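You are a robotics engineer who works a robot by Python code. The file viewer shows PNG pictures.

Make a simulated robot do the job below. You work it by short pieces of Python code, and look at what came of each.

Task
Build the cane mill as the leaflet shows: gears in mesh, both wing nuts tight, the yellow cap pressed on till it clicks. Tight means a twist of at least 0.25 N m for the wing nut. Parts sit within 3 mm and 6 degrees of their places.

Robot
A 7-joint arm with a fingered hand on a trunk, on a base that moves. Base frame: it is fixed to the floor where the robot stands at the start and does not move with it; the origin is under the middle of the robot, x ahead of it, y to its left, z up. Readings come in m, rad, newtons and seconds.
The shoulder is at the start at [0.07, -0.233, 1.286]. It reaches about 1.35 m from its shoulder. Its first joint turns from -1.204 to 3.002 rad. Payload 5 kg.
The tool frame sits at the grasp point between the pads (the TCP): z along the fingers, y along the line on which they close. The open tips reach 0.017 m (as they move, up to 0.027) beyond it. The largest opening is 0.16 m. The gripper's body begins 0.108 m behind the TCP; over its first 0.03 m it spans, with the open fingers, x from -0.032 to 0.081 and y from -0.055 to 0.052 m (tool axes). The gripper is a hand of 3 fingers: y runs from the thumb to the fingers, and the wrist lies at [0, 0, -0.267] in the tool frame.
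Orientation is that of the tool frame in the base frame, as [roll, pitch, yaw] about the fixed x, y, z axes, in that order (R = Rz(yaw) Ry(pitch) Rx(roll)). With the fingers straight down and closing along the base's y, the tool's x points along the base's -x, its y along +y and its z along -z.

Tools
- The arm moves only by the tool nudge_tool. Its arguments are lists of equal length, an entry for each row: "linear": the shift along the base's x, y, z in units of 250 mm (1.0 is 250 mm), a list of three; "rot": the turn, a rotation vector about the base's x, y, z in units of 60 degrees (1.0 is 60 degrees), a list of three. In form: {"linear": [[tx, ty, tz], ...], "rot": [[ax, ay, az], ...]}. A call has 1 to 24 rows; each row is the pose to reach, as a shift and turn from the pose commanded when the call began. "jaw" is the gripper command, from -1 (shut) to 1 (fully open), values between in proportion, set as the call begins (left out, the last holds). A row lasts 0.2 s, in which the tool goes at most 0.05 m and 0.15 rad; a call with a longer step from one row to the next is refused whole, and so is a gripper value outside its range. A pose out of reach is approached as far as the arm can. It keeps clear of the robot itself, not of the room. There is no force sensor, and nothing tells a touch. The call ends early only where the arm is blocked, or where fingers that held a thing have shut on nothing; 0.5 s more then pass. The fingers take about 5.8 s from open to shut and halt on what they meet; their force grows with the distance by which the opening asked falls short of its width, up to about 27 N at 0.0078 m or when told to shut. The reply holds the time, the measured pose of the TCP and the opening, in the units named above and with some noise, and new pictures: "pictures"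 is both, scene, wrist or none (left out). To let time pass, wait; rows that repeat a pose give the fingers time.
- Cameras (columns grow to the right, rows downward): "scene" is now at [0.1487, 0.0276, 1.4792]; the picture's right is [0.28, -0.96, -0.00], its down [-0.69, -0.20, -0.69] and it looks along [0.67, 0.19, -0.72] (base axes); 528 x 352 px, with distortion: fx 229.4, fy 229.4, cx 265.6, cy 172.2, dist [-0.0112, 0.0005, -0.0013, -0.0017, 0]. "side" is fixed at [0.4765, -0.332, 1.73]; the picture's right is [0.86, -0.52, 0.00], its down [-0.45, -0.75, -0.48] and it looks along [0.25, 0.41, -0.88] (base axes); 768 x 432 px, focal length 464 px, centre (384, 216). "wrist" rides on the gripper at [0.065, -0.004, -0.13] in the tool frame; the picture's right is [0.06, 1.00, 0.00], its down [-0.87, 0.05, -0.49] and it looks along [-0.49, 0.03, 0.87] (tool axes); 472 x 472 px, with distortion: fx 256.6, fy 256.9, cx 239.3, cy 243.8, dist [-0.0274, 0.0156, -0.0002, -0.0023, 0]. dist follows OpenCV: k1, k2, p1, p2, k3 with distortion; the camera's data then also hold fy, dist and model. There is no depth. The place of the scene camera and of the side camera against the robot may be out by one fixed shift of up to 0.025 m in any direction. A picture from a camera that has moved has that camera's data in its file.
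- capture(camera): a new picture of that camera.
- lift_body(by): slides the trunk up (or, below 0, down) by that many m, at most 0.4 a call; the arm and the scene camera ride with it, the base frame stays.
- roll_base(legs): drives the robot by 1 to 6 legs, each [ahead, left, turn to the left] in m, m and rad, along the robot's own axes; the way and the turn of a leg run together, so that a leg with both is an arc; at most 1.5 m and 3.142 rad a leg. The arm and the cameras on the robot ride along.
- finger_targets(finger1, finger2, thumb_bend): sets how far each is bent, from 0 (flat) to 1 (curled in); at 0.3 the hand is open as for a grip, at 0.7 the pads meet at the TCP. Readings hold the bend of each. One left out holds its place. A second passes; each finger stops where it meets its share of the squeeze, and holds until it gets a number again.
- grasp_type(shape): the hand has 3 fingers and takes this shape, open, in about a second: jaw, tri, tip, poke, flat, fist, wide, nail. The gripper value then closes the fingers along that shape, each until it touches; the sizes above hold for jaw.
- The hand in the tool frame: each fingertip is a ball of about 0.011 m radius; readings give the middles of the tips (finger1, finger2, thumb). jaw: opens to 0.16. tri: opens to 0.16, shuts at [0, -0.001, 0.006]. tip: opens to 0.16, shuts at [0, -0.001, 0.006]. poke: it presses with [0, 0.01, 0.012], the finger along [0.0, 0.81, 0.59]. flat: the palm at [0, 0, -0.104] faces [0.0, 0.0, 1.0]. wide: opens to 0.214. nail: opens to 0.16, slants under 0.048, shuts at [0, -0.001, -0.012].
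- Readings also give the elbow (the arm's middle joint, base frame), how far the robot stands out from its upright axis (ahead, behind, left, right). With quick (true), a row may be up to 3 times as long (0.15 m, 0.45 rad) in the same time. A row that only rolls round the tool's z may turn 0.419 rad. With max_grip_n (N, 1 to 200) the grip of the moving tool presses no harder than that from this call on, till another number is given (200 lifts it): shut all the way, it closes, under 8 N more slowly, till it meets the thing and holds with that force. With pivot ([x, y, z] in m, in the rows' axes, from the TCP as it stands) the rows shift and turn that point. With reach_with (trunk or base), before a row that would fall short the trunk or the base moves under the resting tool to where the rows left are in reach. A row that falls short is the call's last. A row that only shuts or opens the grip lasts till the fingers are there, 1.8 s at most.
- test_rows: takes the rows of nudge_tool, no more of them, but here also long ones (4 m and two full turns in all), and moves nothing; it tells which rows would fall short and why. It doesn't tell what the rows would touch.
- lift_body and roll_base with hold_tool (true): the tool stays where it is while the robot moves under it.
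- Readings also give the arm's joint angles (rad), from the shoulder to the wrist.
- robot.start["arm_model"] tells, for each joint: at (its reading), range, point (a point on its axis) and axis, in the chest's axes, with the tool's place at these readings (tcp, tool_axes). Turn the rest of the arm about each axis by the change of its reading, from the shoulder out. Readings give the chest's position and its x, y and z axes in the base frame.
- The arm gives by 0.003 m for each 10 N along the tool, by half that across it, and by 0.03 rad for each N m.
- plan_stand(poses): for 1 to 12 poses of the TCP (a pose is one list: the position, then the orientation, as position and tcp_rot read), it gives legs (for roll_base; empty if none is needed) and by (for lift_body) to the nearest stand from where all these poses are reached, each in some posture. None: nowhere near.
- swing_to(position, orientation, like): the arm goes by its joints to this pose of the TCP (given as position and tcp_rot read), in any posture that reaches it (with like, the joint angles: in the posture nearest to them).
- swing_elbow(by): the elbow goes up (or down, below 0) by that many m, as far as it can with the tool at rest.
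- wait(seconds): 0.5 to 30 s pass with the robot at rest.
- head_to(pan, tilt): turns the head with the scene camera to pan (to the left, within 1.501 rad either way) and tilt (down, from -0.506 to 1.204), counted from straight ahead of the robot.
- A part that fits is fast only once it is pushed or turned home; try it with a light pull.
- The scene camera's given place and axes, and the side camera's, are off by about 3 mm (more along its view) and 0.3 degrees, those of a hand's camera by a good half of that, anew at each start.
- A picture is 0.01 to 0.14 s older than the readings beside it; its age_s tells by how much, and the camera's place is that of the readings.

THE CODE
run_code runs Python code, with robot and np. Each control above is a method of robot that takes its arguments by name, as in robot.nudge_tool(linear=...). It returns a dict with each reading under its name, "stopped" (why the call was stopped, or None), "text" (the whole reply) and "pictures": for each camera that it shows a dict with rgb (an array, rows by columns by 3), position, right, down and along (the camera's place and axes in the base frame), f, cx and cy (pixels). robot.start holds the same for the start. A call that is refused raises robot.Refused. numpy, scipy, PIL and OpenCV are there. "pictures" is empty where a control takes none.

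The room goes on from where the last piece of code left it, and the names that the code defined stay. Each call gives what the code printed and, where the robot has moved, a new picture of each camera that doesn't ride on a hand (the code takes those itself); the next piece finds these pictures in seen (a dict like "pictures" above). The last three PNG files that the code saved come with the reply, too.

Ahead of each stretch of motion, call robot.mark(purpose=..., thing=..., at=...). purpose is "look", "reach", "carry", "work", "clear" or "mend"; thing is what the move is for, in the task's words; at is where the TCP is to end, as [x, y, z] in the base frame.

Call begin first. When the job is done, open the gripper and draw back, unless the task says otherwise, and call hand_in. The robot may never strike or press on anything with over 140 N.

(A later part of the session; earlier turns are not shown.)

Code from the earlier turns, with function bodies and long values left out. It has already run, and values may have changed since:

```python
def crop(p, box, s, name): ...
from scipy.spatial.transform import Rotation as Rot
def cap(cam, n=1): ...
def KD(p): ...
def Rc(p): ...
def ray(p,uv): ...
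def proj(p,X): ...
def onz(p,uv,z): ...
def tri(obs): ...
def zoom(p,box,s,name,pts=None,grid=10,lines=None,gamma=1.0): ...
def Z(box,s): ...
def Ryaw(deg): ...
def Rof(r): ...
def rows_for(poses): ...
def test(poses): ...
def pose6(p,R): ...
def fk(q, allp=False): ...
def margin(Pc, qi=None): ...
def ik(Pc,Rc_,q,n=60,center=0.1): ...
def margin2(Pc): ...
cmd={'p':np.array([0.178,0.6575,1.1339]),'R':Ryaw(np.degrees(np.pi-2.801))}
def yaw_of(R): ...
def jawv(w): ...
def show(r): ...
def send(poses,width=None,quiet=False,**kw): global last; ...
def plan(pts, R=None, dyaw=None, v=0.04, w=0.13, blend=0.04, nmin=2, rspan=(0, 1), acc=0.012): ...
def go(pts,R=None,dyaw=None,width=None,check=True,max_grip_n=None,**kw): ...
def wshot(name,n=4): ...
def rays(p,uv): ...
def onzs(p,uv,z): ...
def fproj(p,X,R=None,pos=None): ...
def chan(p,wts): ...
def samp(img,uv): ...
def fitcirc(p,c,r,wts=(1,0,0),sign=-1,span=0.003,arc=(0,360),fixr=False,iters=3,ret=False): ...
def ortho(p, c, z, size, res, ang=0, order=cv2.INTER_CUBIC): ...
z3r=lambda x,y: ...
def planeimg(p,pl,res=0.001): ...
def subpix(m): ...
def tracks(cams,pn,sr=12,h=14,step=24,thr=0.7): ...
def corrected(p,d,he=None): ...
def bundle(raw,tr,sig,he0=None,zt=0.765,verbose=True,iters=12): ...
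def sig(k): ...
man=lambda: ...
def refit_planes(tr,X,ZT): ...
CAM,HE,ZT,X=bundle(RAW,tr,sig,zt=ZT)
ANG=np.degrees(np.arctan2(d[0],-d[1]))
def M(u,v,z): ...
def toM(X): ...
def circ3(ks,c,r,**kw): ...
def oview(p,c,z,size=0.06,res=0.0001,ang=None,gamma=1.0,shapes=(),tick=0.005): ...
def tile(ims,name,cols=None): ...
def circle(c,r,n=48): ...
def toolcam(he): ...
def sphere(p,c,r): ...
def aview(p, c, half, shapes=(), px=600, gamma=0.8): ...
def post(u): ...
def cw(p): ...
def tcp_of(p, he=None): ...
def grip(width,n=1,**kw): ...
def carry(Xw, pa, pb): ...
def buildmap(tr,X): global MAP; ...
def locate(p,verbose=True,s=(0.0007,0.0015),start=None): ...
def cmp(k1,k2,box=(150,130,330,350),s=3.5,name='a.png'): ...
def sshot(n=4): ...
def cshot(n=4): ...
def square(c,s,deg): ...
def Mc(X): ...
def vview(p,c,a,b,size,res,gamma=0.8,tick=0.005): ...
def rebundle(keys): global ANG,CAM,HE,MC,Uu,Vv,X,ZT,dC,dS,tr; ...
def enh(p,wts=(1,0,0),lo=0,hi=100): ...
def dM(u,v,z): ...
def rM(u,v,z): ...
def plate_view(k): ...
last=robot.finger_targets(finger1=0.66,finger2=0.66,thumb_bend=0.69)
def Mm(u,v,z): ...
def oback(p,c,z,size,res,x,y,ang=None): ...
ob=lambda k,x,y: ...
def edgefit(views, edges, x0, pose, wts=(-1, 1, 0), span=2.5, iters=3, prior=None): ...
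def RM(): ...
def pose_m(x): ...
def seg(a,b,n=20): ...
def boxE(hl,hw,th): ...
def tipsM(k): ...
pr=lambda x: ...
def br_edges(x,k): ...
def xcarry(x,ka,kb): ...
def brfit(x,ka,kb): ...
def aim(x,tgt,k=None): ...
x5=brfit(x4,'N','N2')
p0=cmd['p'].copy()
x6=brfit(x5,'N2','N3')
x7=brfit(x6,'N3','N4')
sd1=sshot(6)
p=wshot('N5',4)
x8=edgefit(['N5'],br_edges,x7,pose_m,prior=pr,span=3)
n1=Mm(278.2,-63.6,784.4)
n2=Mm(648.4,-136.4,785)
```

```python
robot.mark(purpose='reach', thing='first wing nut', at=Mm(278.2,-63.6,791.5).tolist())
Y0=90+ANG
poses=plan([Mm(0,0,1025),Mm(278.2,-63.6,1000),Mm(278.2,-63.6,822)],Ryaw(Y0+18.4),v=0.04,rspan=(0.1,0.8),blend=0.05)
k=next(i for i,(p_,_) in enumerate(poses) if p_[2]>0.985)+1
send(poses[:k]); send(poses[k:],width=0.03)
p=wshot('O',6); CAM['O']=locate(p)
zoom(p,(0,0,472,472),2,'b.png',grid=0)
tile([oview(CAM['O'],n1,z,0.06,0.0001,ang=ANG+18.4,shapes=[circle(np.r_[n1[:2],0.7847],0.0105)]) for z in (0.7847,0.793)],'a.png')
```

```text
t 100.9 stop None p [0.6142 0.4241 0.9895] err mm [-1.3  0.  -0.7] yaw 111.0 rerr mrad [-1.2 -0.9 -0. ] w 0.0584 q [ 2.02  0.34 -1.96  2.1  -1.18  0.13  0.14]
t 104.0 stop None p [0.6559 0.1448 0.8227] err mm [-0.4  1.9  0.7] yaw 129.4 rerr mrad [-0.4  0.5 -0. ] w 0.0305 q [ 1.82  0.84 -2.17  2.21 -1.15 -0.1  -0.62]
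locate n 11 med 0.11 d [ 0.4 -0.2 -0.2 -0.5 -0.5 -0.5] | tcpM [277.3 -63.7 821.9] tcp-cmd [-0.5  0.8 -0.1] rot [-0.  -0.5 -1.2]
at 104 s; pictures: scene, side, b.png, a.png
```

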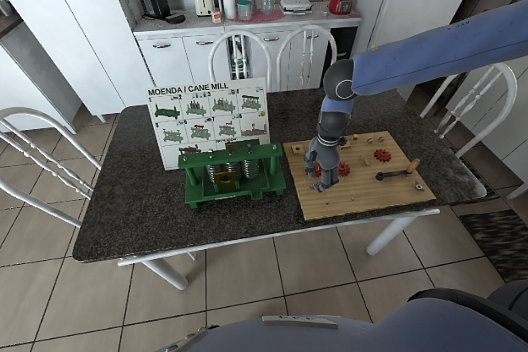

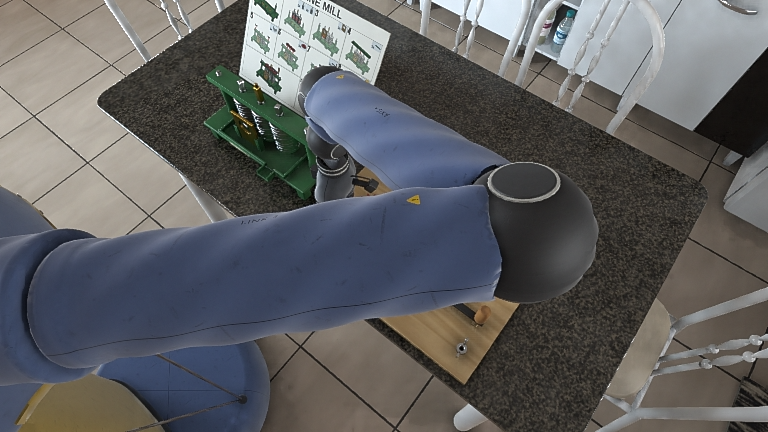

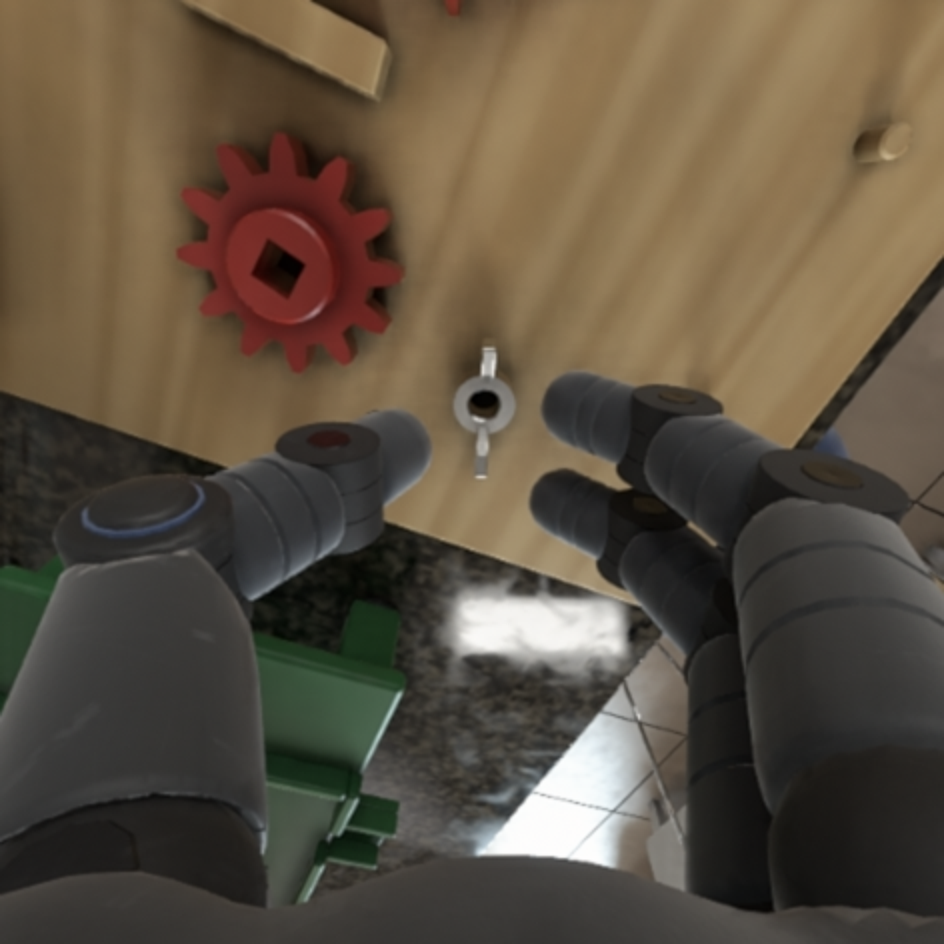

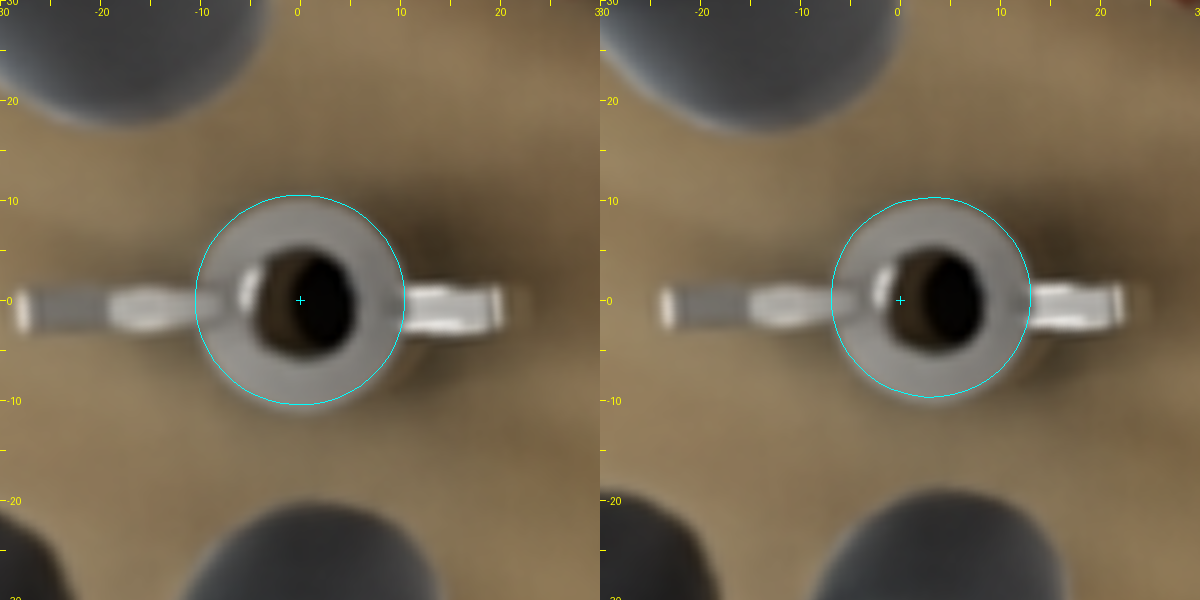

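```python
c1,rr,e=fitcirc(CAM['O'],np.r_[n1[:2],0.7847],0.0108,wts=(-0.7,0,1),span=0.002); print(Mc(c1),rr,e)
Rn=Ryaw(Y0+18.2)@Rot.from_euler('x',-2,degrees=True).as_matrix(); print('thumb dz',(Rn@np.array([0,-0.02,0]))[2])
Pn=np.r_[(c1-0.0025*Rn[:,1])[:2]+[0.0004,-0.0006],0.7905]
go([np.r_[Pn[:2],0.81],Pn],Rn,v=0.009,acc=0.004,rspan=(0,0.5))
p=wshot('O1',4); CAM['O1']=locate(p)
r=grip(0.0); print(r['fingertips'])
p=wshot('O2',6); CAM['O2']=locate(p)
cmp('O1','O2',box=(185,160,300,300),s=6)
```

```text
[278.5 -64.1 784.7] 0.010610575227413918 0.05001741840738889
thumb dz -0.0006979899340500194
t 105.4 stop None p [0.6569 0.1442 0.7915] err mm [-1.4  0.8  1. ] yaw 129.4 rerr mrad [-3.2  0.8  3.5] w 0.0305 q [ 1.77  0.81 -2.18  2.16 -1.14 -0.1  -0.64]
locate: few points 3
t 107.5 stop None p [0.6579 0.1442 0.7958] err mm [-0.4  0.8  5.3] yaw 129.4 rerr mrad [ 0.1 -1.7  3.5] w 0.0085 q [ 1.78  0.82 -2.17  2.16 -1.14 -0.1  -0.64]
[[0.0148, 0.0091, 0.0052], [-0.0157, 0.0076, 0.0047], [-0.0008, -0.0096, 0.0013]]
locate: few points 3
at 108 s; pictures: scene, side, a.png
```

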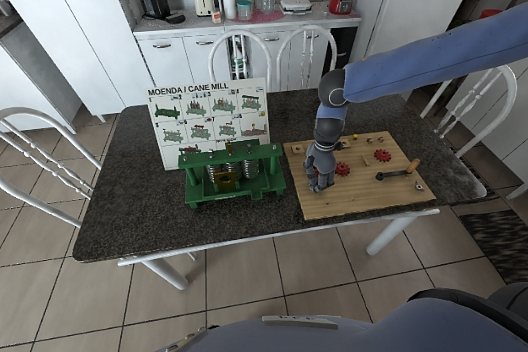

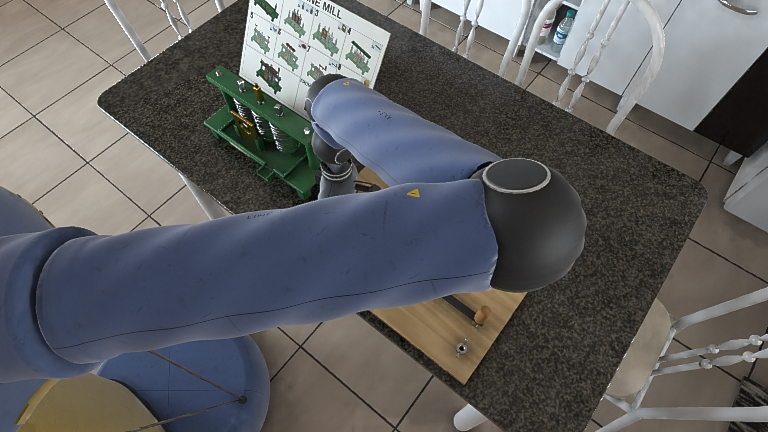

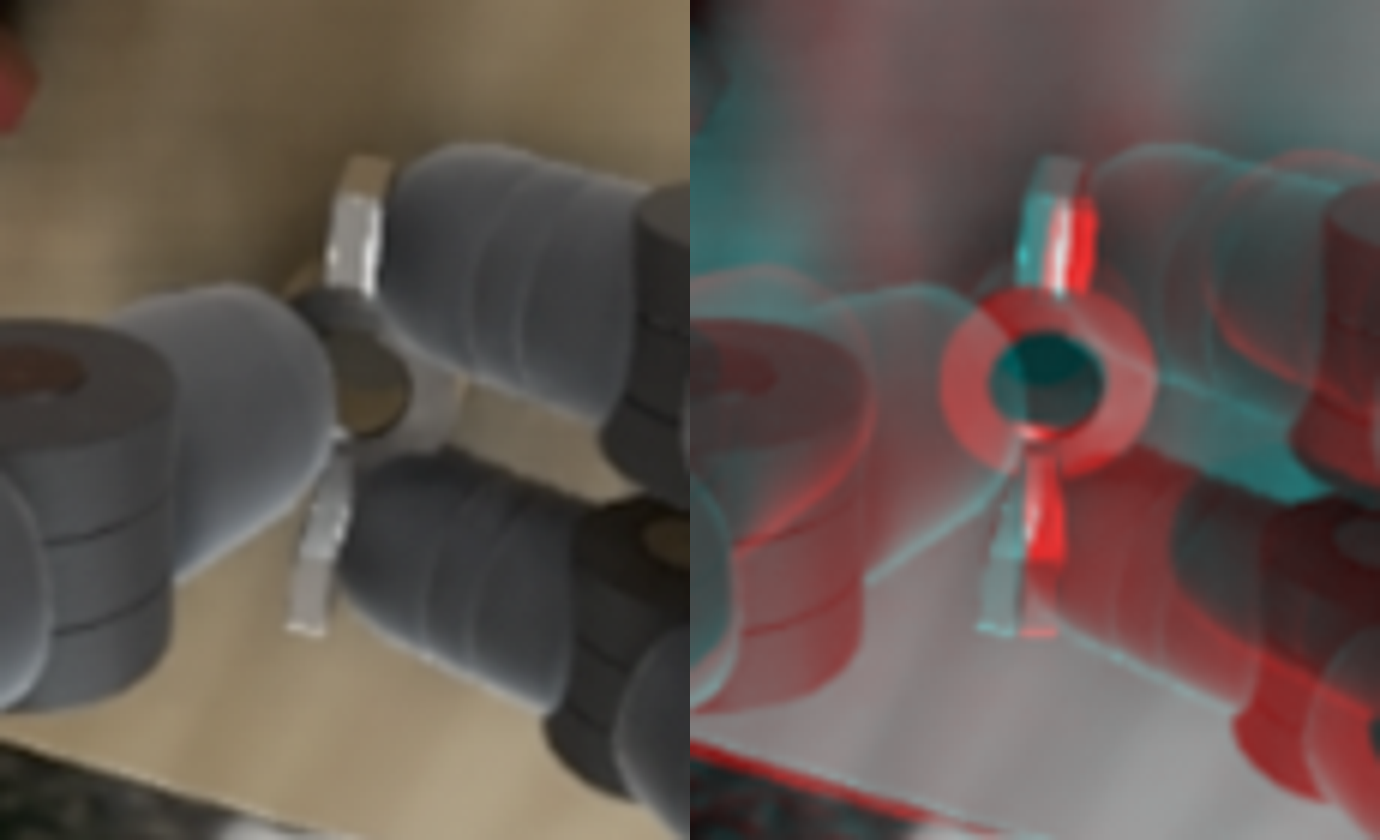

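```python
robot.mark(purpose='mend', thing='first wing nut', at=Pn.tolist())
send([(Pn+dM(0,0,z),Rn) for z in (3,5,5,5,5)],width=0.03)
p=wshot('O3',6); CAM['O3']=locate(p); print(last['fingertips'])
cmp('O1','O3',box=(185,160,300,300),s=5)
c1b,rr,e=fitcirc(CAM['O3'],c1,0.0106,wts=(-0.7,0,1),span=0.004); print(Mc(c1b),rr,e)
oview(CAM['O3'],c1b,0.793,0.06,0.0001,ang=ANG+18.4,shapes=[circle(c1b,0.0105)]).save('b.png')
```

```text
t 108.8 stop None p [0.6578 0.1447 0.7956] err mm [-0.5  1.3  0.1] yaw 129.4 rerr mrad [-0.7 -2.3  3.5] w 0.0296 q [ 1.78  0.82 -2.17  2.16 -1.14 -0.1  -0.64]
locate n 4 med 0.17 d [ 0.5 -0.5  0.8  0.3 -0.1  0.5] | tcpM [278.7 -60.8 796.7] tcp-cmd [ 0.8 -0.   1.2] rot [-0.2 -1.8  1.8]
[[0.0147, 0.026, 0.0055], [-0.0149, 0.0256, 0.0064], [-0.0005, -0.0266, 0.0043]]
[276.7 -64.8 784.7] 0.010106938161474987 0.6848386711128686
at 109 s; pictures: scene, side, a.png, b.png
```

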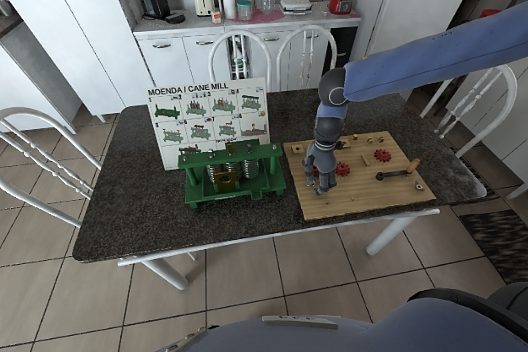

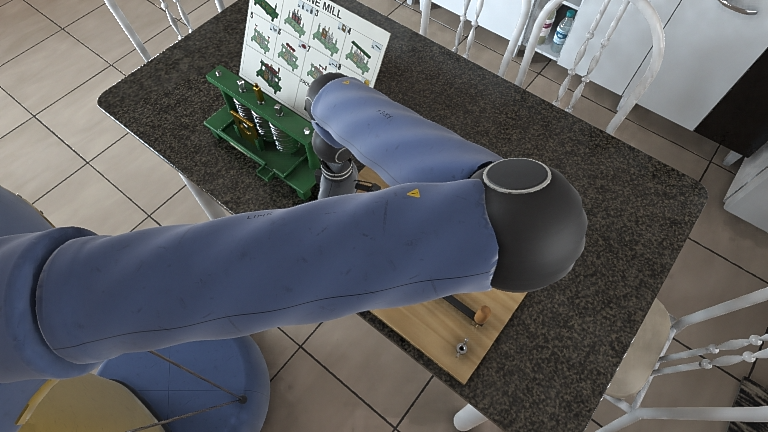

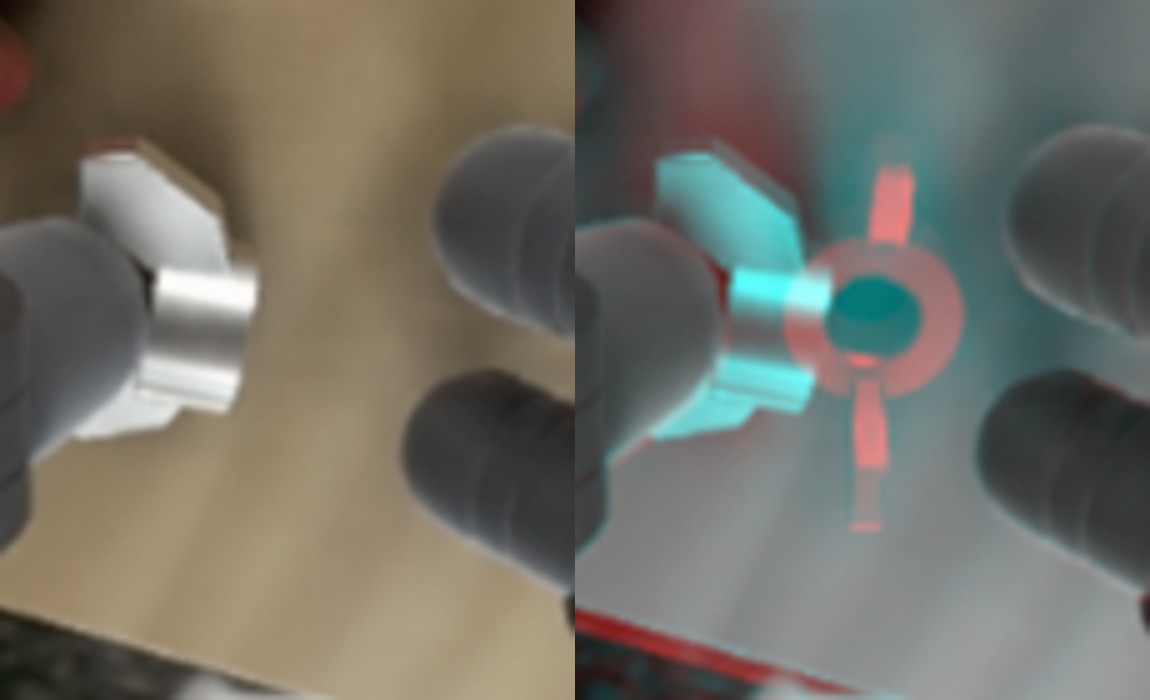

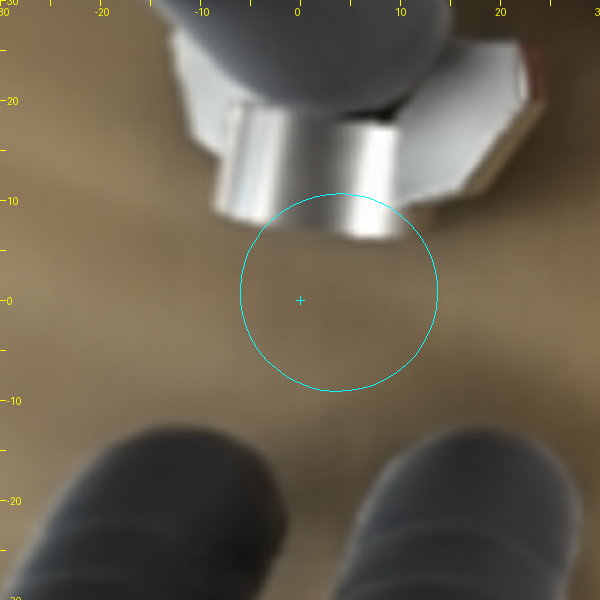

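```python
go([Pn+dM(0,0,16)-0.002*Rn[:,1]],v=0.005,acc=0.003)
p=wshot('O4',6); CAM['O4']=locate(p)
Pt_,Rt_=tcp_of(CAM['O4'])
tile([oview(CAM['O4'],Pt_,z,0.08,0.00013,ang=ANG+18.4) for z in (0.7853,0.7959)],'a.png')
s=cshot(6); aview(s,n1,0.05,px=500).save('b.png')
```

```text
t 110.0 stop None p [0.6586 0.1439 0.8075] err mm [-1.2 -0.8  1.1] yaw 129.4 rerr mrad [-0.7 -2.3  3.5] w 0.0293 q [ 1.8   0.81 -2.18  2.17 -1.15 -0.08 -0.63]
locate n 7 med 0.22 d [-0.4  0.   0.2  0.6  1.2 -0.3] | tcpM [278.1 -59.6 807.5] tcp-cmd [ 0.1 -0.2  1. ] rot [-1.3 -1.5  2.1]
at 110 s; pictures: scene, side, a.png, b.png
```

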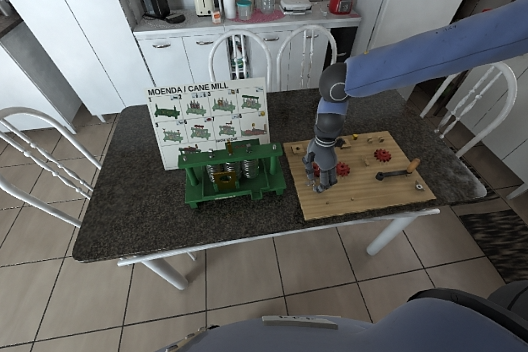

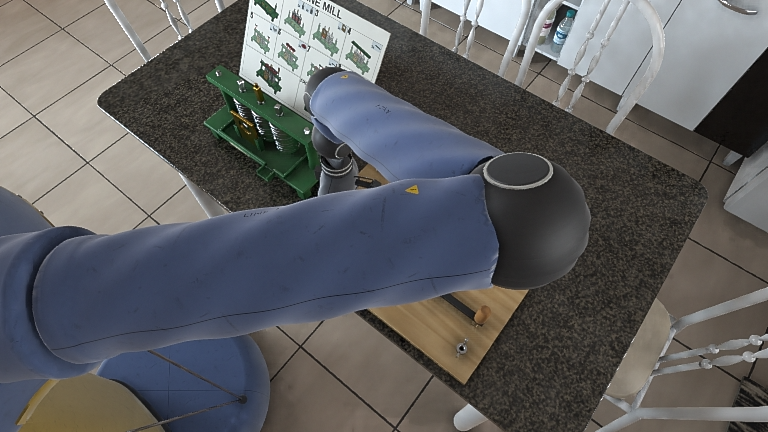

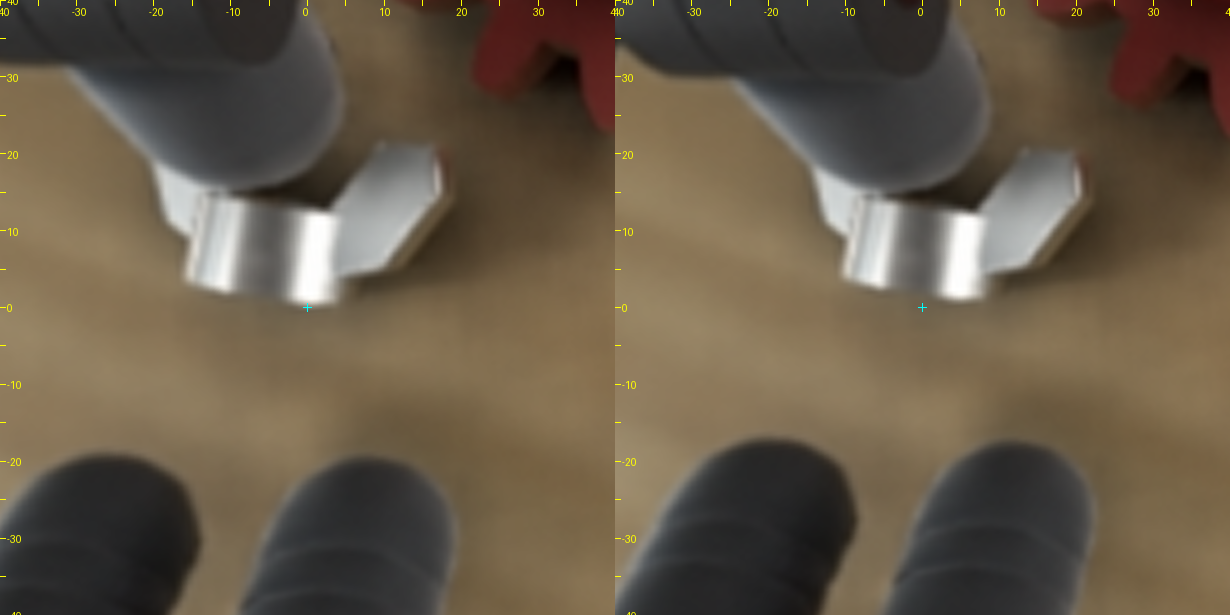

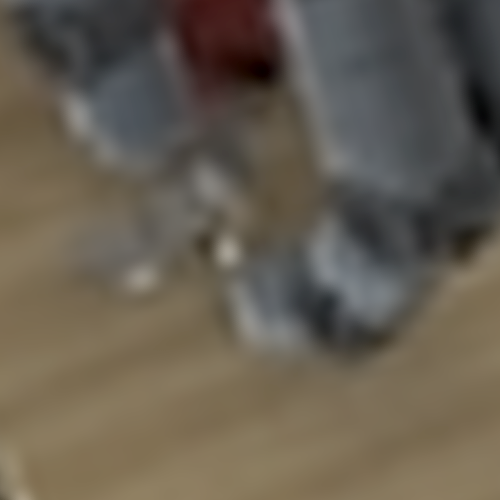

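```python
def hd(x,y,z,ang): 
    a=np.radians(ang); return dM(x*np.cos(a)-y*np.sin(a),x*np.sin(a)+y*np.cos(a),z)
p0=cmd['p'].copy(); s8,c8=np.sin(np.radians(8)),np.cos(np.radians(8))
rows=[(p0+hd(-2,-1,-0.8,18.4),Rn)]
for s_ in np.arange(0,21,2.5):
    e=-11+s_; rows.append((p0+hd(-2.3-s8*s_,-3.0-c8*s_,-1.2+np.sqrt(24**2-min(e,3)**2)-21.3,18.4),Rn))
send(rows)
p=wshot('O5',4); CAM['O5']=locate(p)
zoom(p,(150,130,330,310),5,'a.png',grid=0)
```

```text
t 112.5 stop None p [0.638  0.1341 0.8081] err mm [-1.  -0.   0.4] yaw 129.4 rerr mrad [-0.7 -2.3  3.5] w 0.0305 q [ 1.8   0.84 -2.18  2.22 -1.16 -0.1  -0.61]
locate n 19 med 0.11 d [ 0.3 -0.1  0.2  0.4 -0.3  0.2] | tcpM [279.9 -83.2 808.5] tcp-cmd [-0.5  0.2  0.7] rot [-1.  -2.5  2.8]
at 112 s; pictures: scene, side, a.png
```

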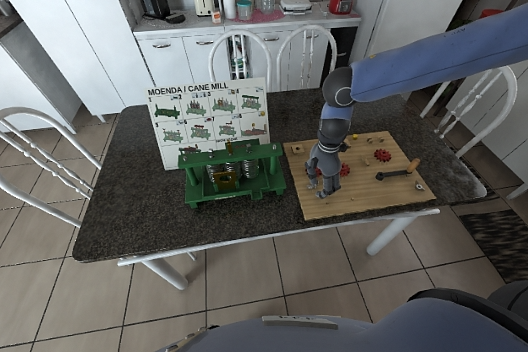

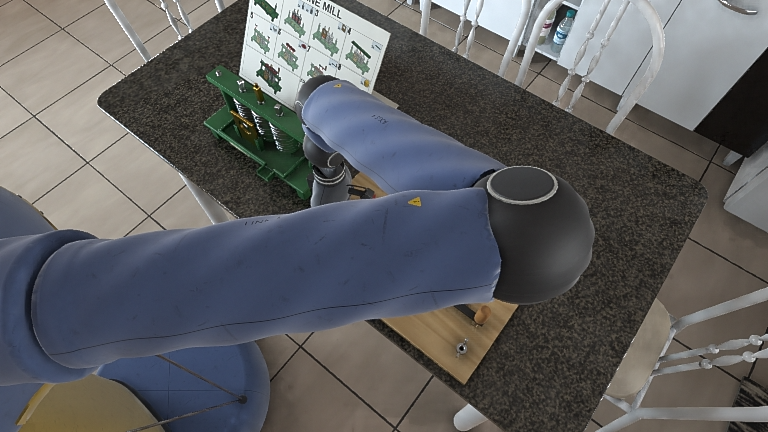

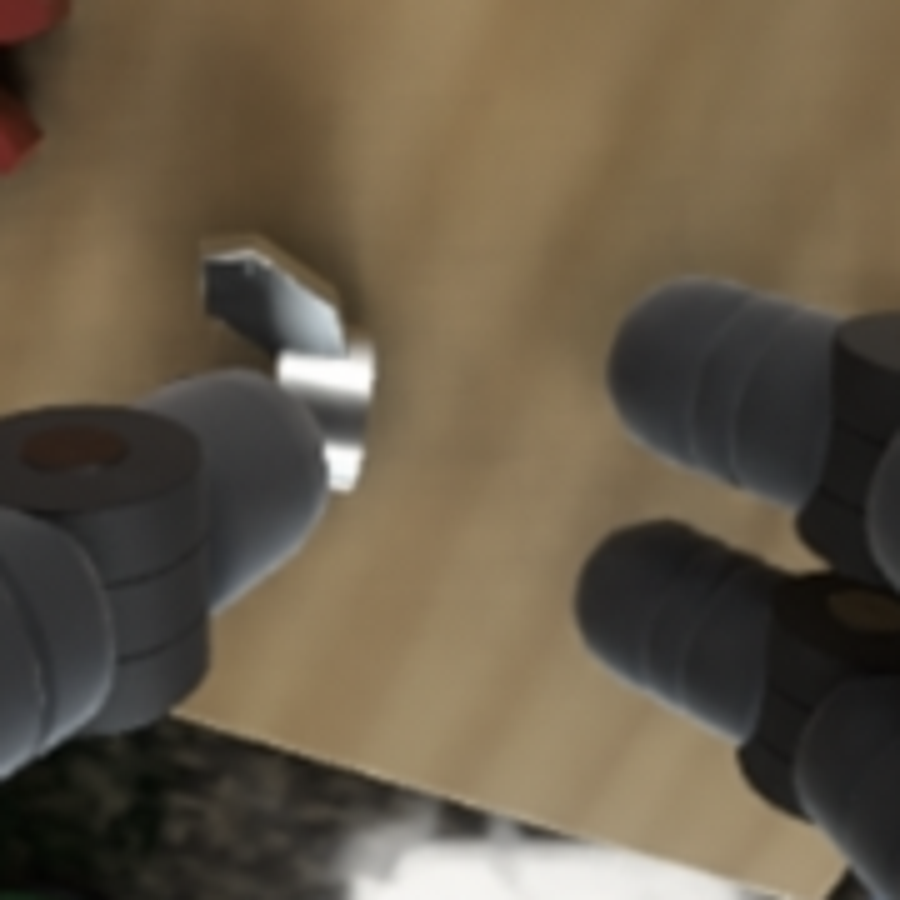

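```python
Pt_,Rt_=tcp_of(CAM['O5'])
tile([oview(CAM['O5'],Pt_,z,0.08,0.00012,ang=ANG+18.4,tick=0.0025) for z in (0.7853,0.7959)],'a.png')
```

```text
at 112 s; pictures: a.png
```

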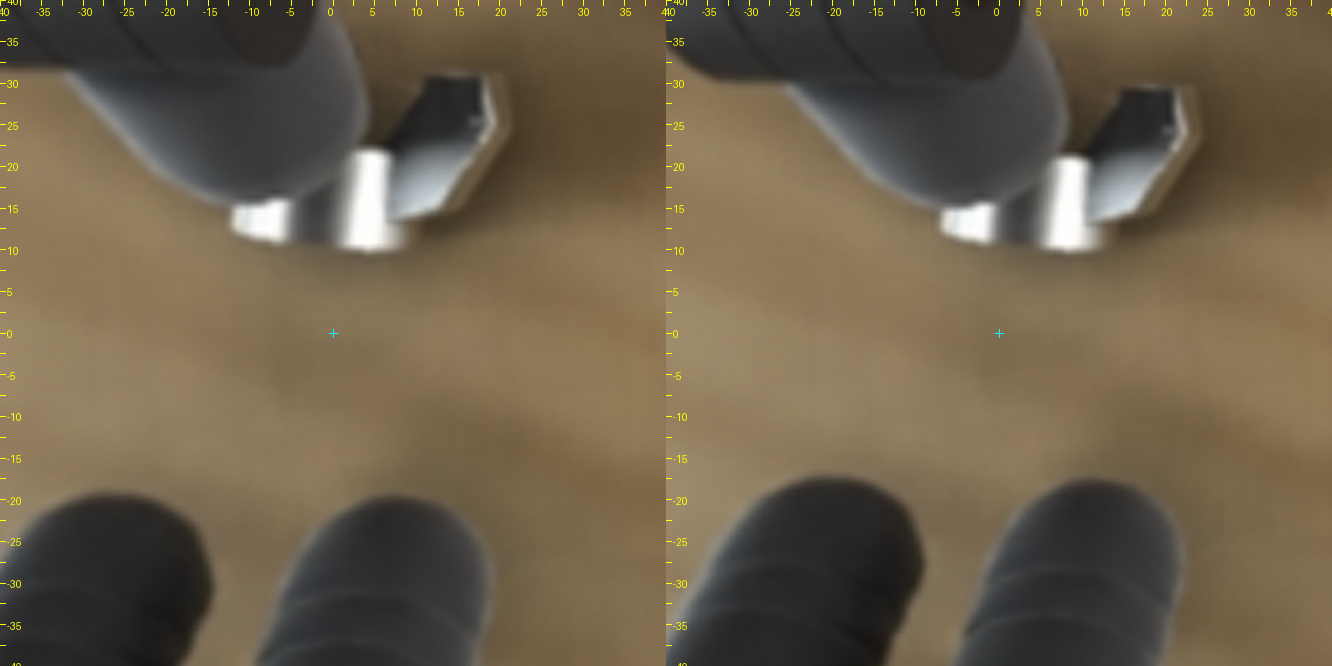

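```python
p0=cmd['p'].copy()
send([(p0+hd(x,y,z,18.4),Rn) for x,y,z in [(0,0,2.5),(0,-1,5),(-0.5,-6,5.5),(-1.2,-11.5,5),(-1.2,-12.3,3),(-1.2,-12.3,1),(-1.2,-12.3,-0.5),(-1.2,-12.3,-1.0)]])
p=wshot('O6',4); CAM['O6']=locate(p); print(last['fingertips'])
Pt_,Rt_=tcp_of(CAM['O6'])
oview(CAM['O6'],Pt_,0.7853,0.08,0.00012,ang=ANG+18.4,tick=0.0025).save('b.png')
cmp('O5','O6',box=(150,160,300,300),s=4.5)
```

```text
t 114.3 stop None p [0.629  0.1272 0.8102] err mm [ 0.3 -0.   3.5] yaw 129.5 rerr mrad [ 5.3 -6.4  5.5] w 0.0302 q [ 1.8   0.86 -2.17  2.25 -1.16 -0.12 -0.6 ]
locate n 22 med 0.09 d [-0.4 -0.5  0.3 -0.1  0.2  0.2] | tcpM [282.5 -94.3 810.4] tcp-cmd [0.4 0.6 3.6] rot [ 5.  -7.6  4.4]
[[0.0147, 0.026, 0.0055], [-0.0152, 0.0248, 0.0068], [-0.0001, -0.0259, 0.0046]]
at 114 s; pictures: scene, side, b.png, a.png
```

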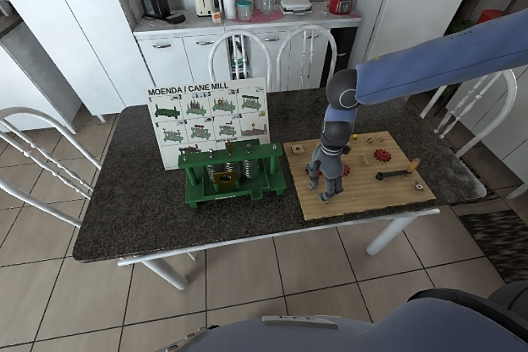

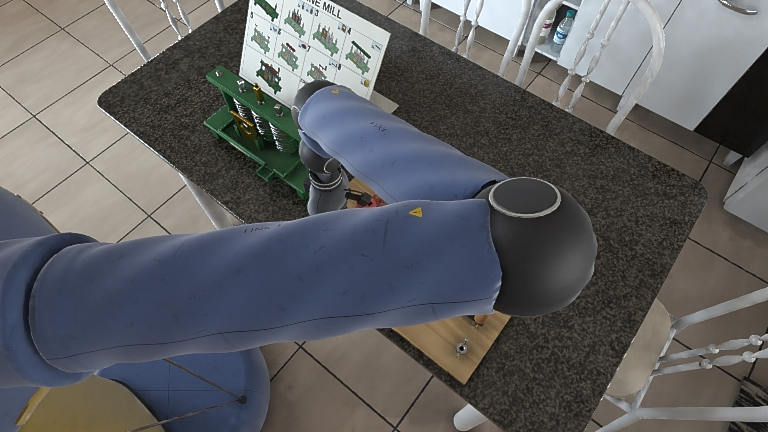

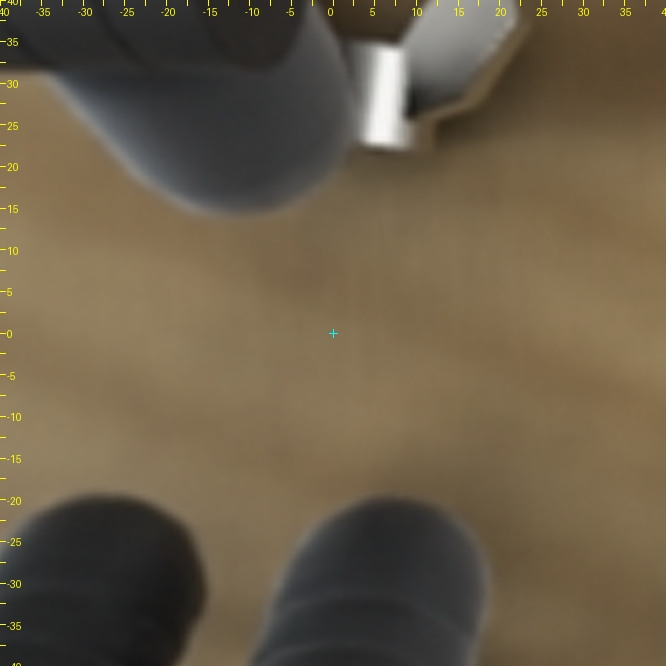

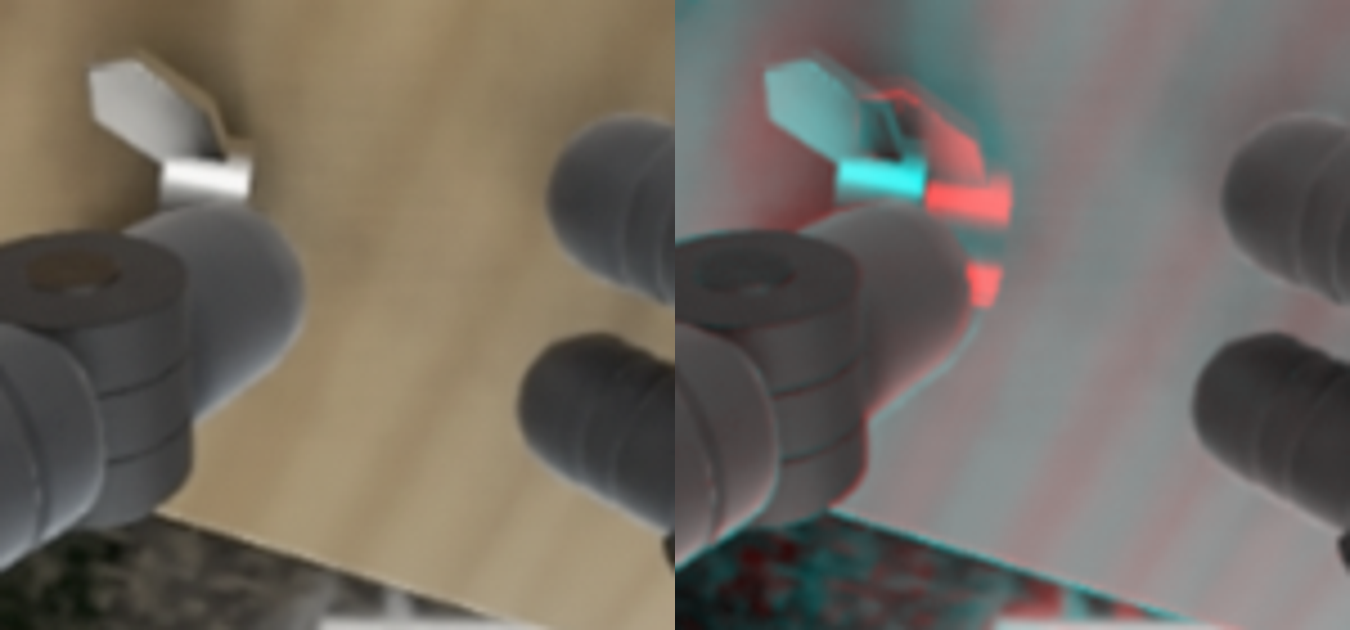

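```python
p0=cmd['p'].copy()
send([(p0+hd(-0.07*s_,-s_,z,18.4),Rn) for s_,z in [(1.5,1.0),(4,1.5),(7,1.6),(10,1.5),(13,1.2),(16,0.8),(18.5,0.5),(21,0.5)]])
p=wshot('O7',4); CAM['O7']=locate(p)
zoom(p,(150,130,330,310),5,'a.png',grid=0)
```

```text
t 116.2 stop None p [0.6116 0.1157 0.8066] err mm [ 0.   0.6 -0.6] yaw 129.4 rerr mrad [-2.  -0.7  3.5] w 0.0296 q [ 1.8   0.87 -2.2   2.28 -1.16 -0.14 -0.59]
locate n 21 med 0.08 d [ 1.2 -0.5 -0.6 -0.3 -1.2  0.2] | tcpM [ 288.3 -114.7  807.4] tcp-cmd [0.6 0.  0.2] rot [-1.7 -3.1  1.5]
at 116 s; pictures: scene, side, a.png
```

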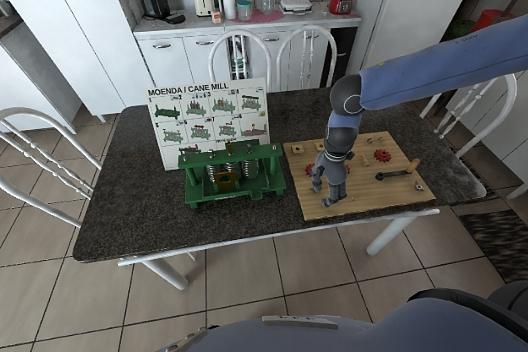

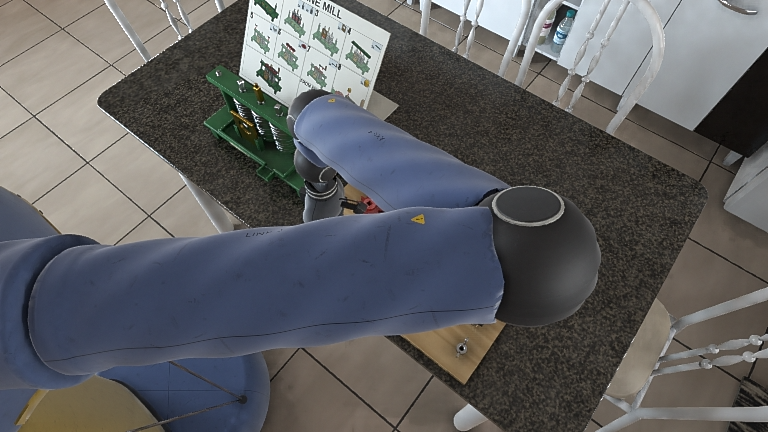

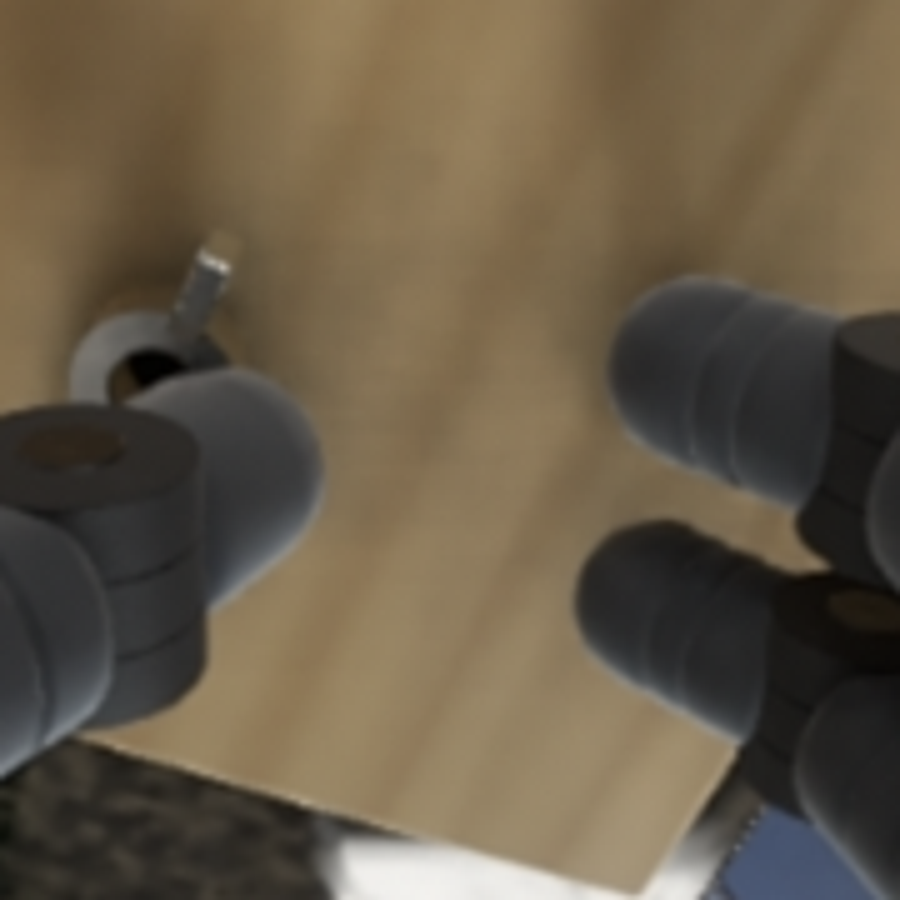

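```python
zz=Z((150,130),5)
c0=onz(CAM['O7'],zz(152,385),0.785); c1b,rr,e=fitcirc(CAM['O7'],c0,0.0106,wts=(-0.7,0,1),span=0.002,fixr=True); tip=onz(CAM['O7'],zz(213,262),0.7945)
d=toM(tip)-toM(c0); aw=np.degrees(np.arctan2(d[1],d[0])); print(Mc(c0),Mc(c1b),e,aw,np.linalg.norm(d[:2]))
NOFF=np.array([0.0077,0.0013,0])
Rn=Ryaw(Y0+aw+77); Pn=np.r_[(c0-Rn@NOFF)[:2],0.7923]
robot.mark(purpose='reach', thing='first wing nut', at=Pn.tolist())
p0=cmd['p'].copy()
go([p0+dM(0,0,18),np.r_[Pn[:2],0.826],np.r_[Pn[:2],0.816]],Rn,v=0.012,acc=0.005,rspan=(0.15,0.9),width=0.058,blend=0.012,w=0.145)
p=wshot('P',6); CAM['P']=locate(p)
c1,rr,e=fitcirc(CAM['P'],c0,0.0106,wts=(-0.7,0,1),span=0.003); print(Mc(c1),rr,e)
tile([oview(CAM['P'],c1,z,0.06,0.0001,ang=ANG+aw,shapes=[circle(c1,0.0105)]) for z in (0.785,0.7945)],'a.png')
zoom(p,(130,130,350,310),4,'b.png',grid=0)
```

```text
[278.4 -78.4 785. ] [277.4 -78.9 785. ] 0.5016244699489149 -7.757218837272106 0.021024430318019736
t 118.7 stop None p [0.6331 0.1404 0.8152] err mm [-1.7  1.7 -0.8] yaw -179.7 rerr mrad [1.6 0.  0.6] w 0.0571 q [ 1.79  0.86 -2.14  2.25 -1.16 -0.14 -1.48]
locate n 7 med 0.34 d [ 1.1 -0.6  0.7 -0.6  0.  -0.1] | tcpM [273.3 -85.  815.4] tcp-cmd [-0.2  1.2 -0.6] rot [ 3.3 -1.5  0.7]
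[278.  -79.3 785. ] 0.010544514322573008 0.0926482394291387
at 119 s; pictures: scene, side, a.png, b.png
```

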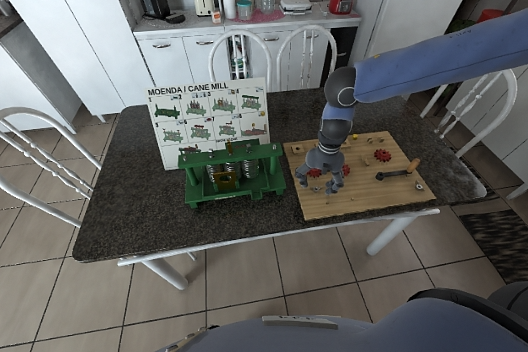

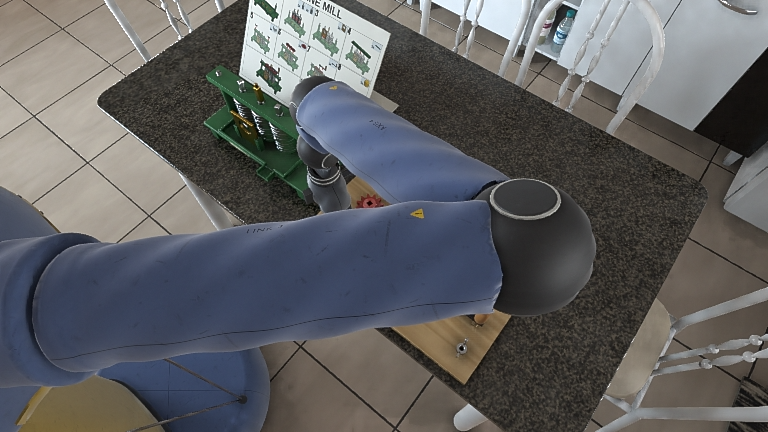

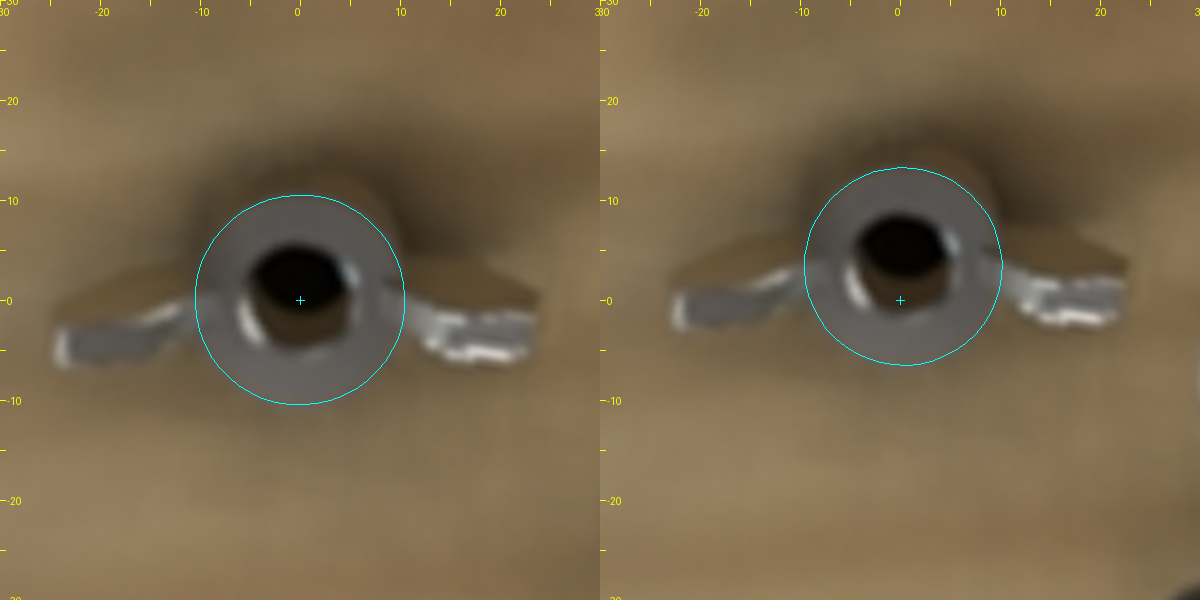

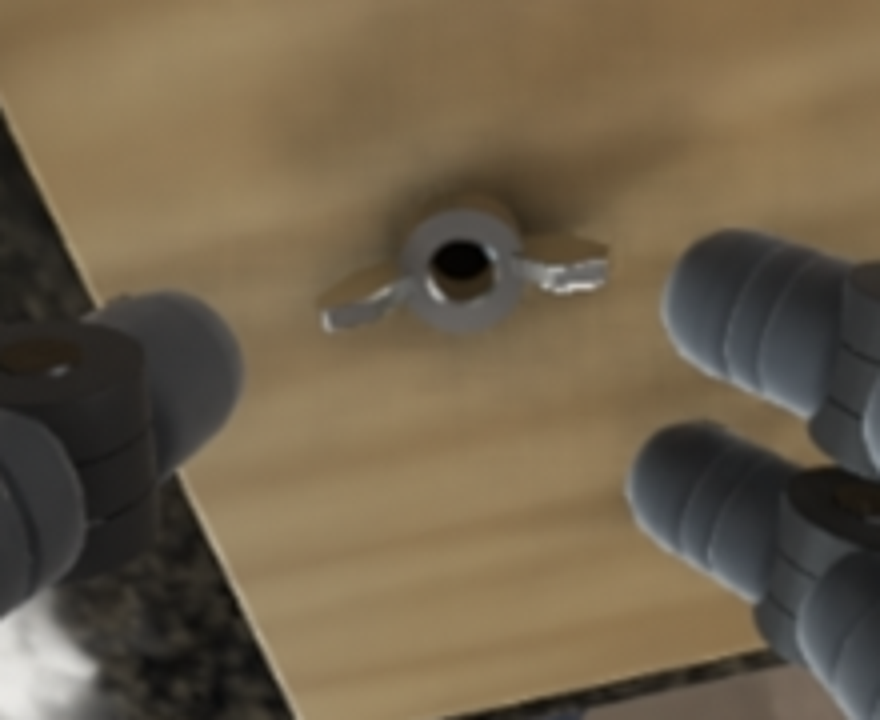

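```python
aw+=1.3; Rn=Ryaw(Y0+aw+77); Pn=np.r_[(c1-Rn@NOFF)[:2]+[0.0002,-0.001],0.7935]
go([np.r_[Pn[:2],0.81],Pn],Rn,v=0.008,acc=0.004,rspan=(0,0.5),width=0.052)
p=wshot('P1',4); CAM['P1']=locate(p)
def intool(k,X): P_,R_=tcp_of(CAM[k]); return np.round(R_.T@(X-P_)*1000,1)
c1,rr,e=fitcirc(CAM['P1'],c1,0.0106,wts=(-0.7,0,1),span=0.003); print(Mc(c1),rr,e,intool('P1',c1))
zoom(p,(160,150,330,280),6,'a.png',grid=0)
```

```text
t 120.0 stop None p [0.6335 0.1369 0.7934] err mm [-0.5 -0.6 -0.1] yaw -178.6 rerr mrad [ 2.5  5.1 -3.1] w 0.0510 q [ 1.75  0.86 -2.15  2.23 -1.14 -0.17 -1.52]
locate: few points 3
[277.9 -79.2 785. ] 0.010488189585532652 0.10543397975401603 [ 7.6 -0.   7.9]
at 120 s; pictures: scene, side, a.png
```

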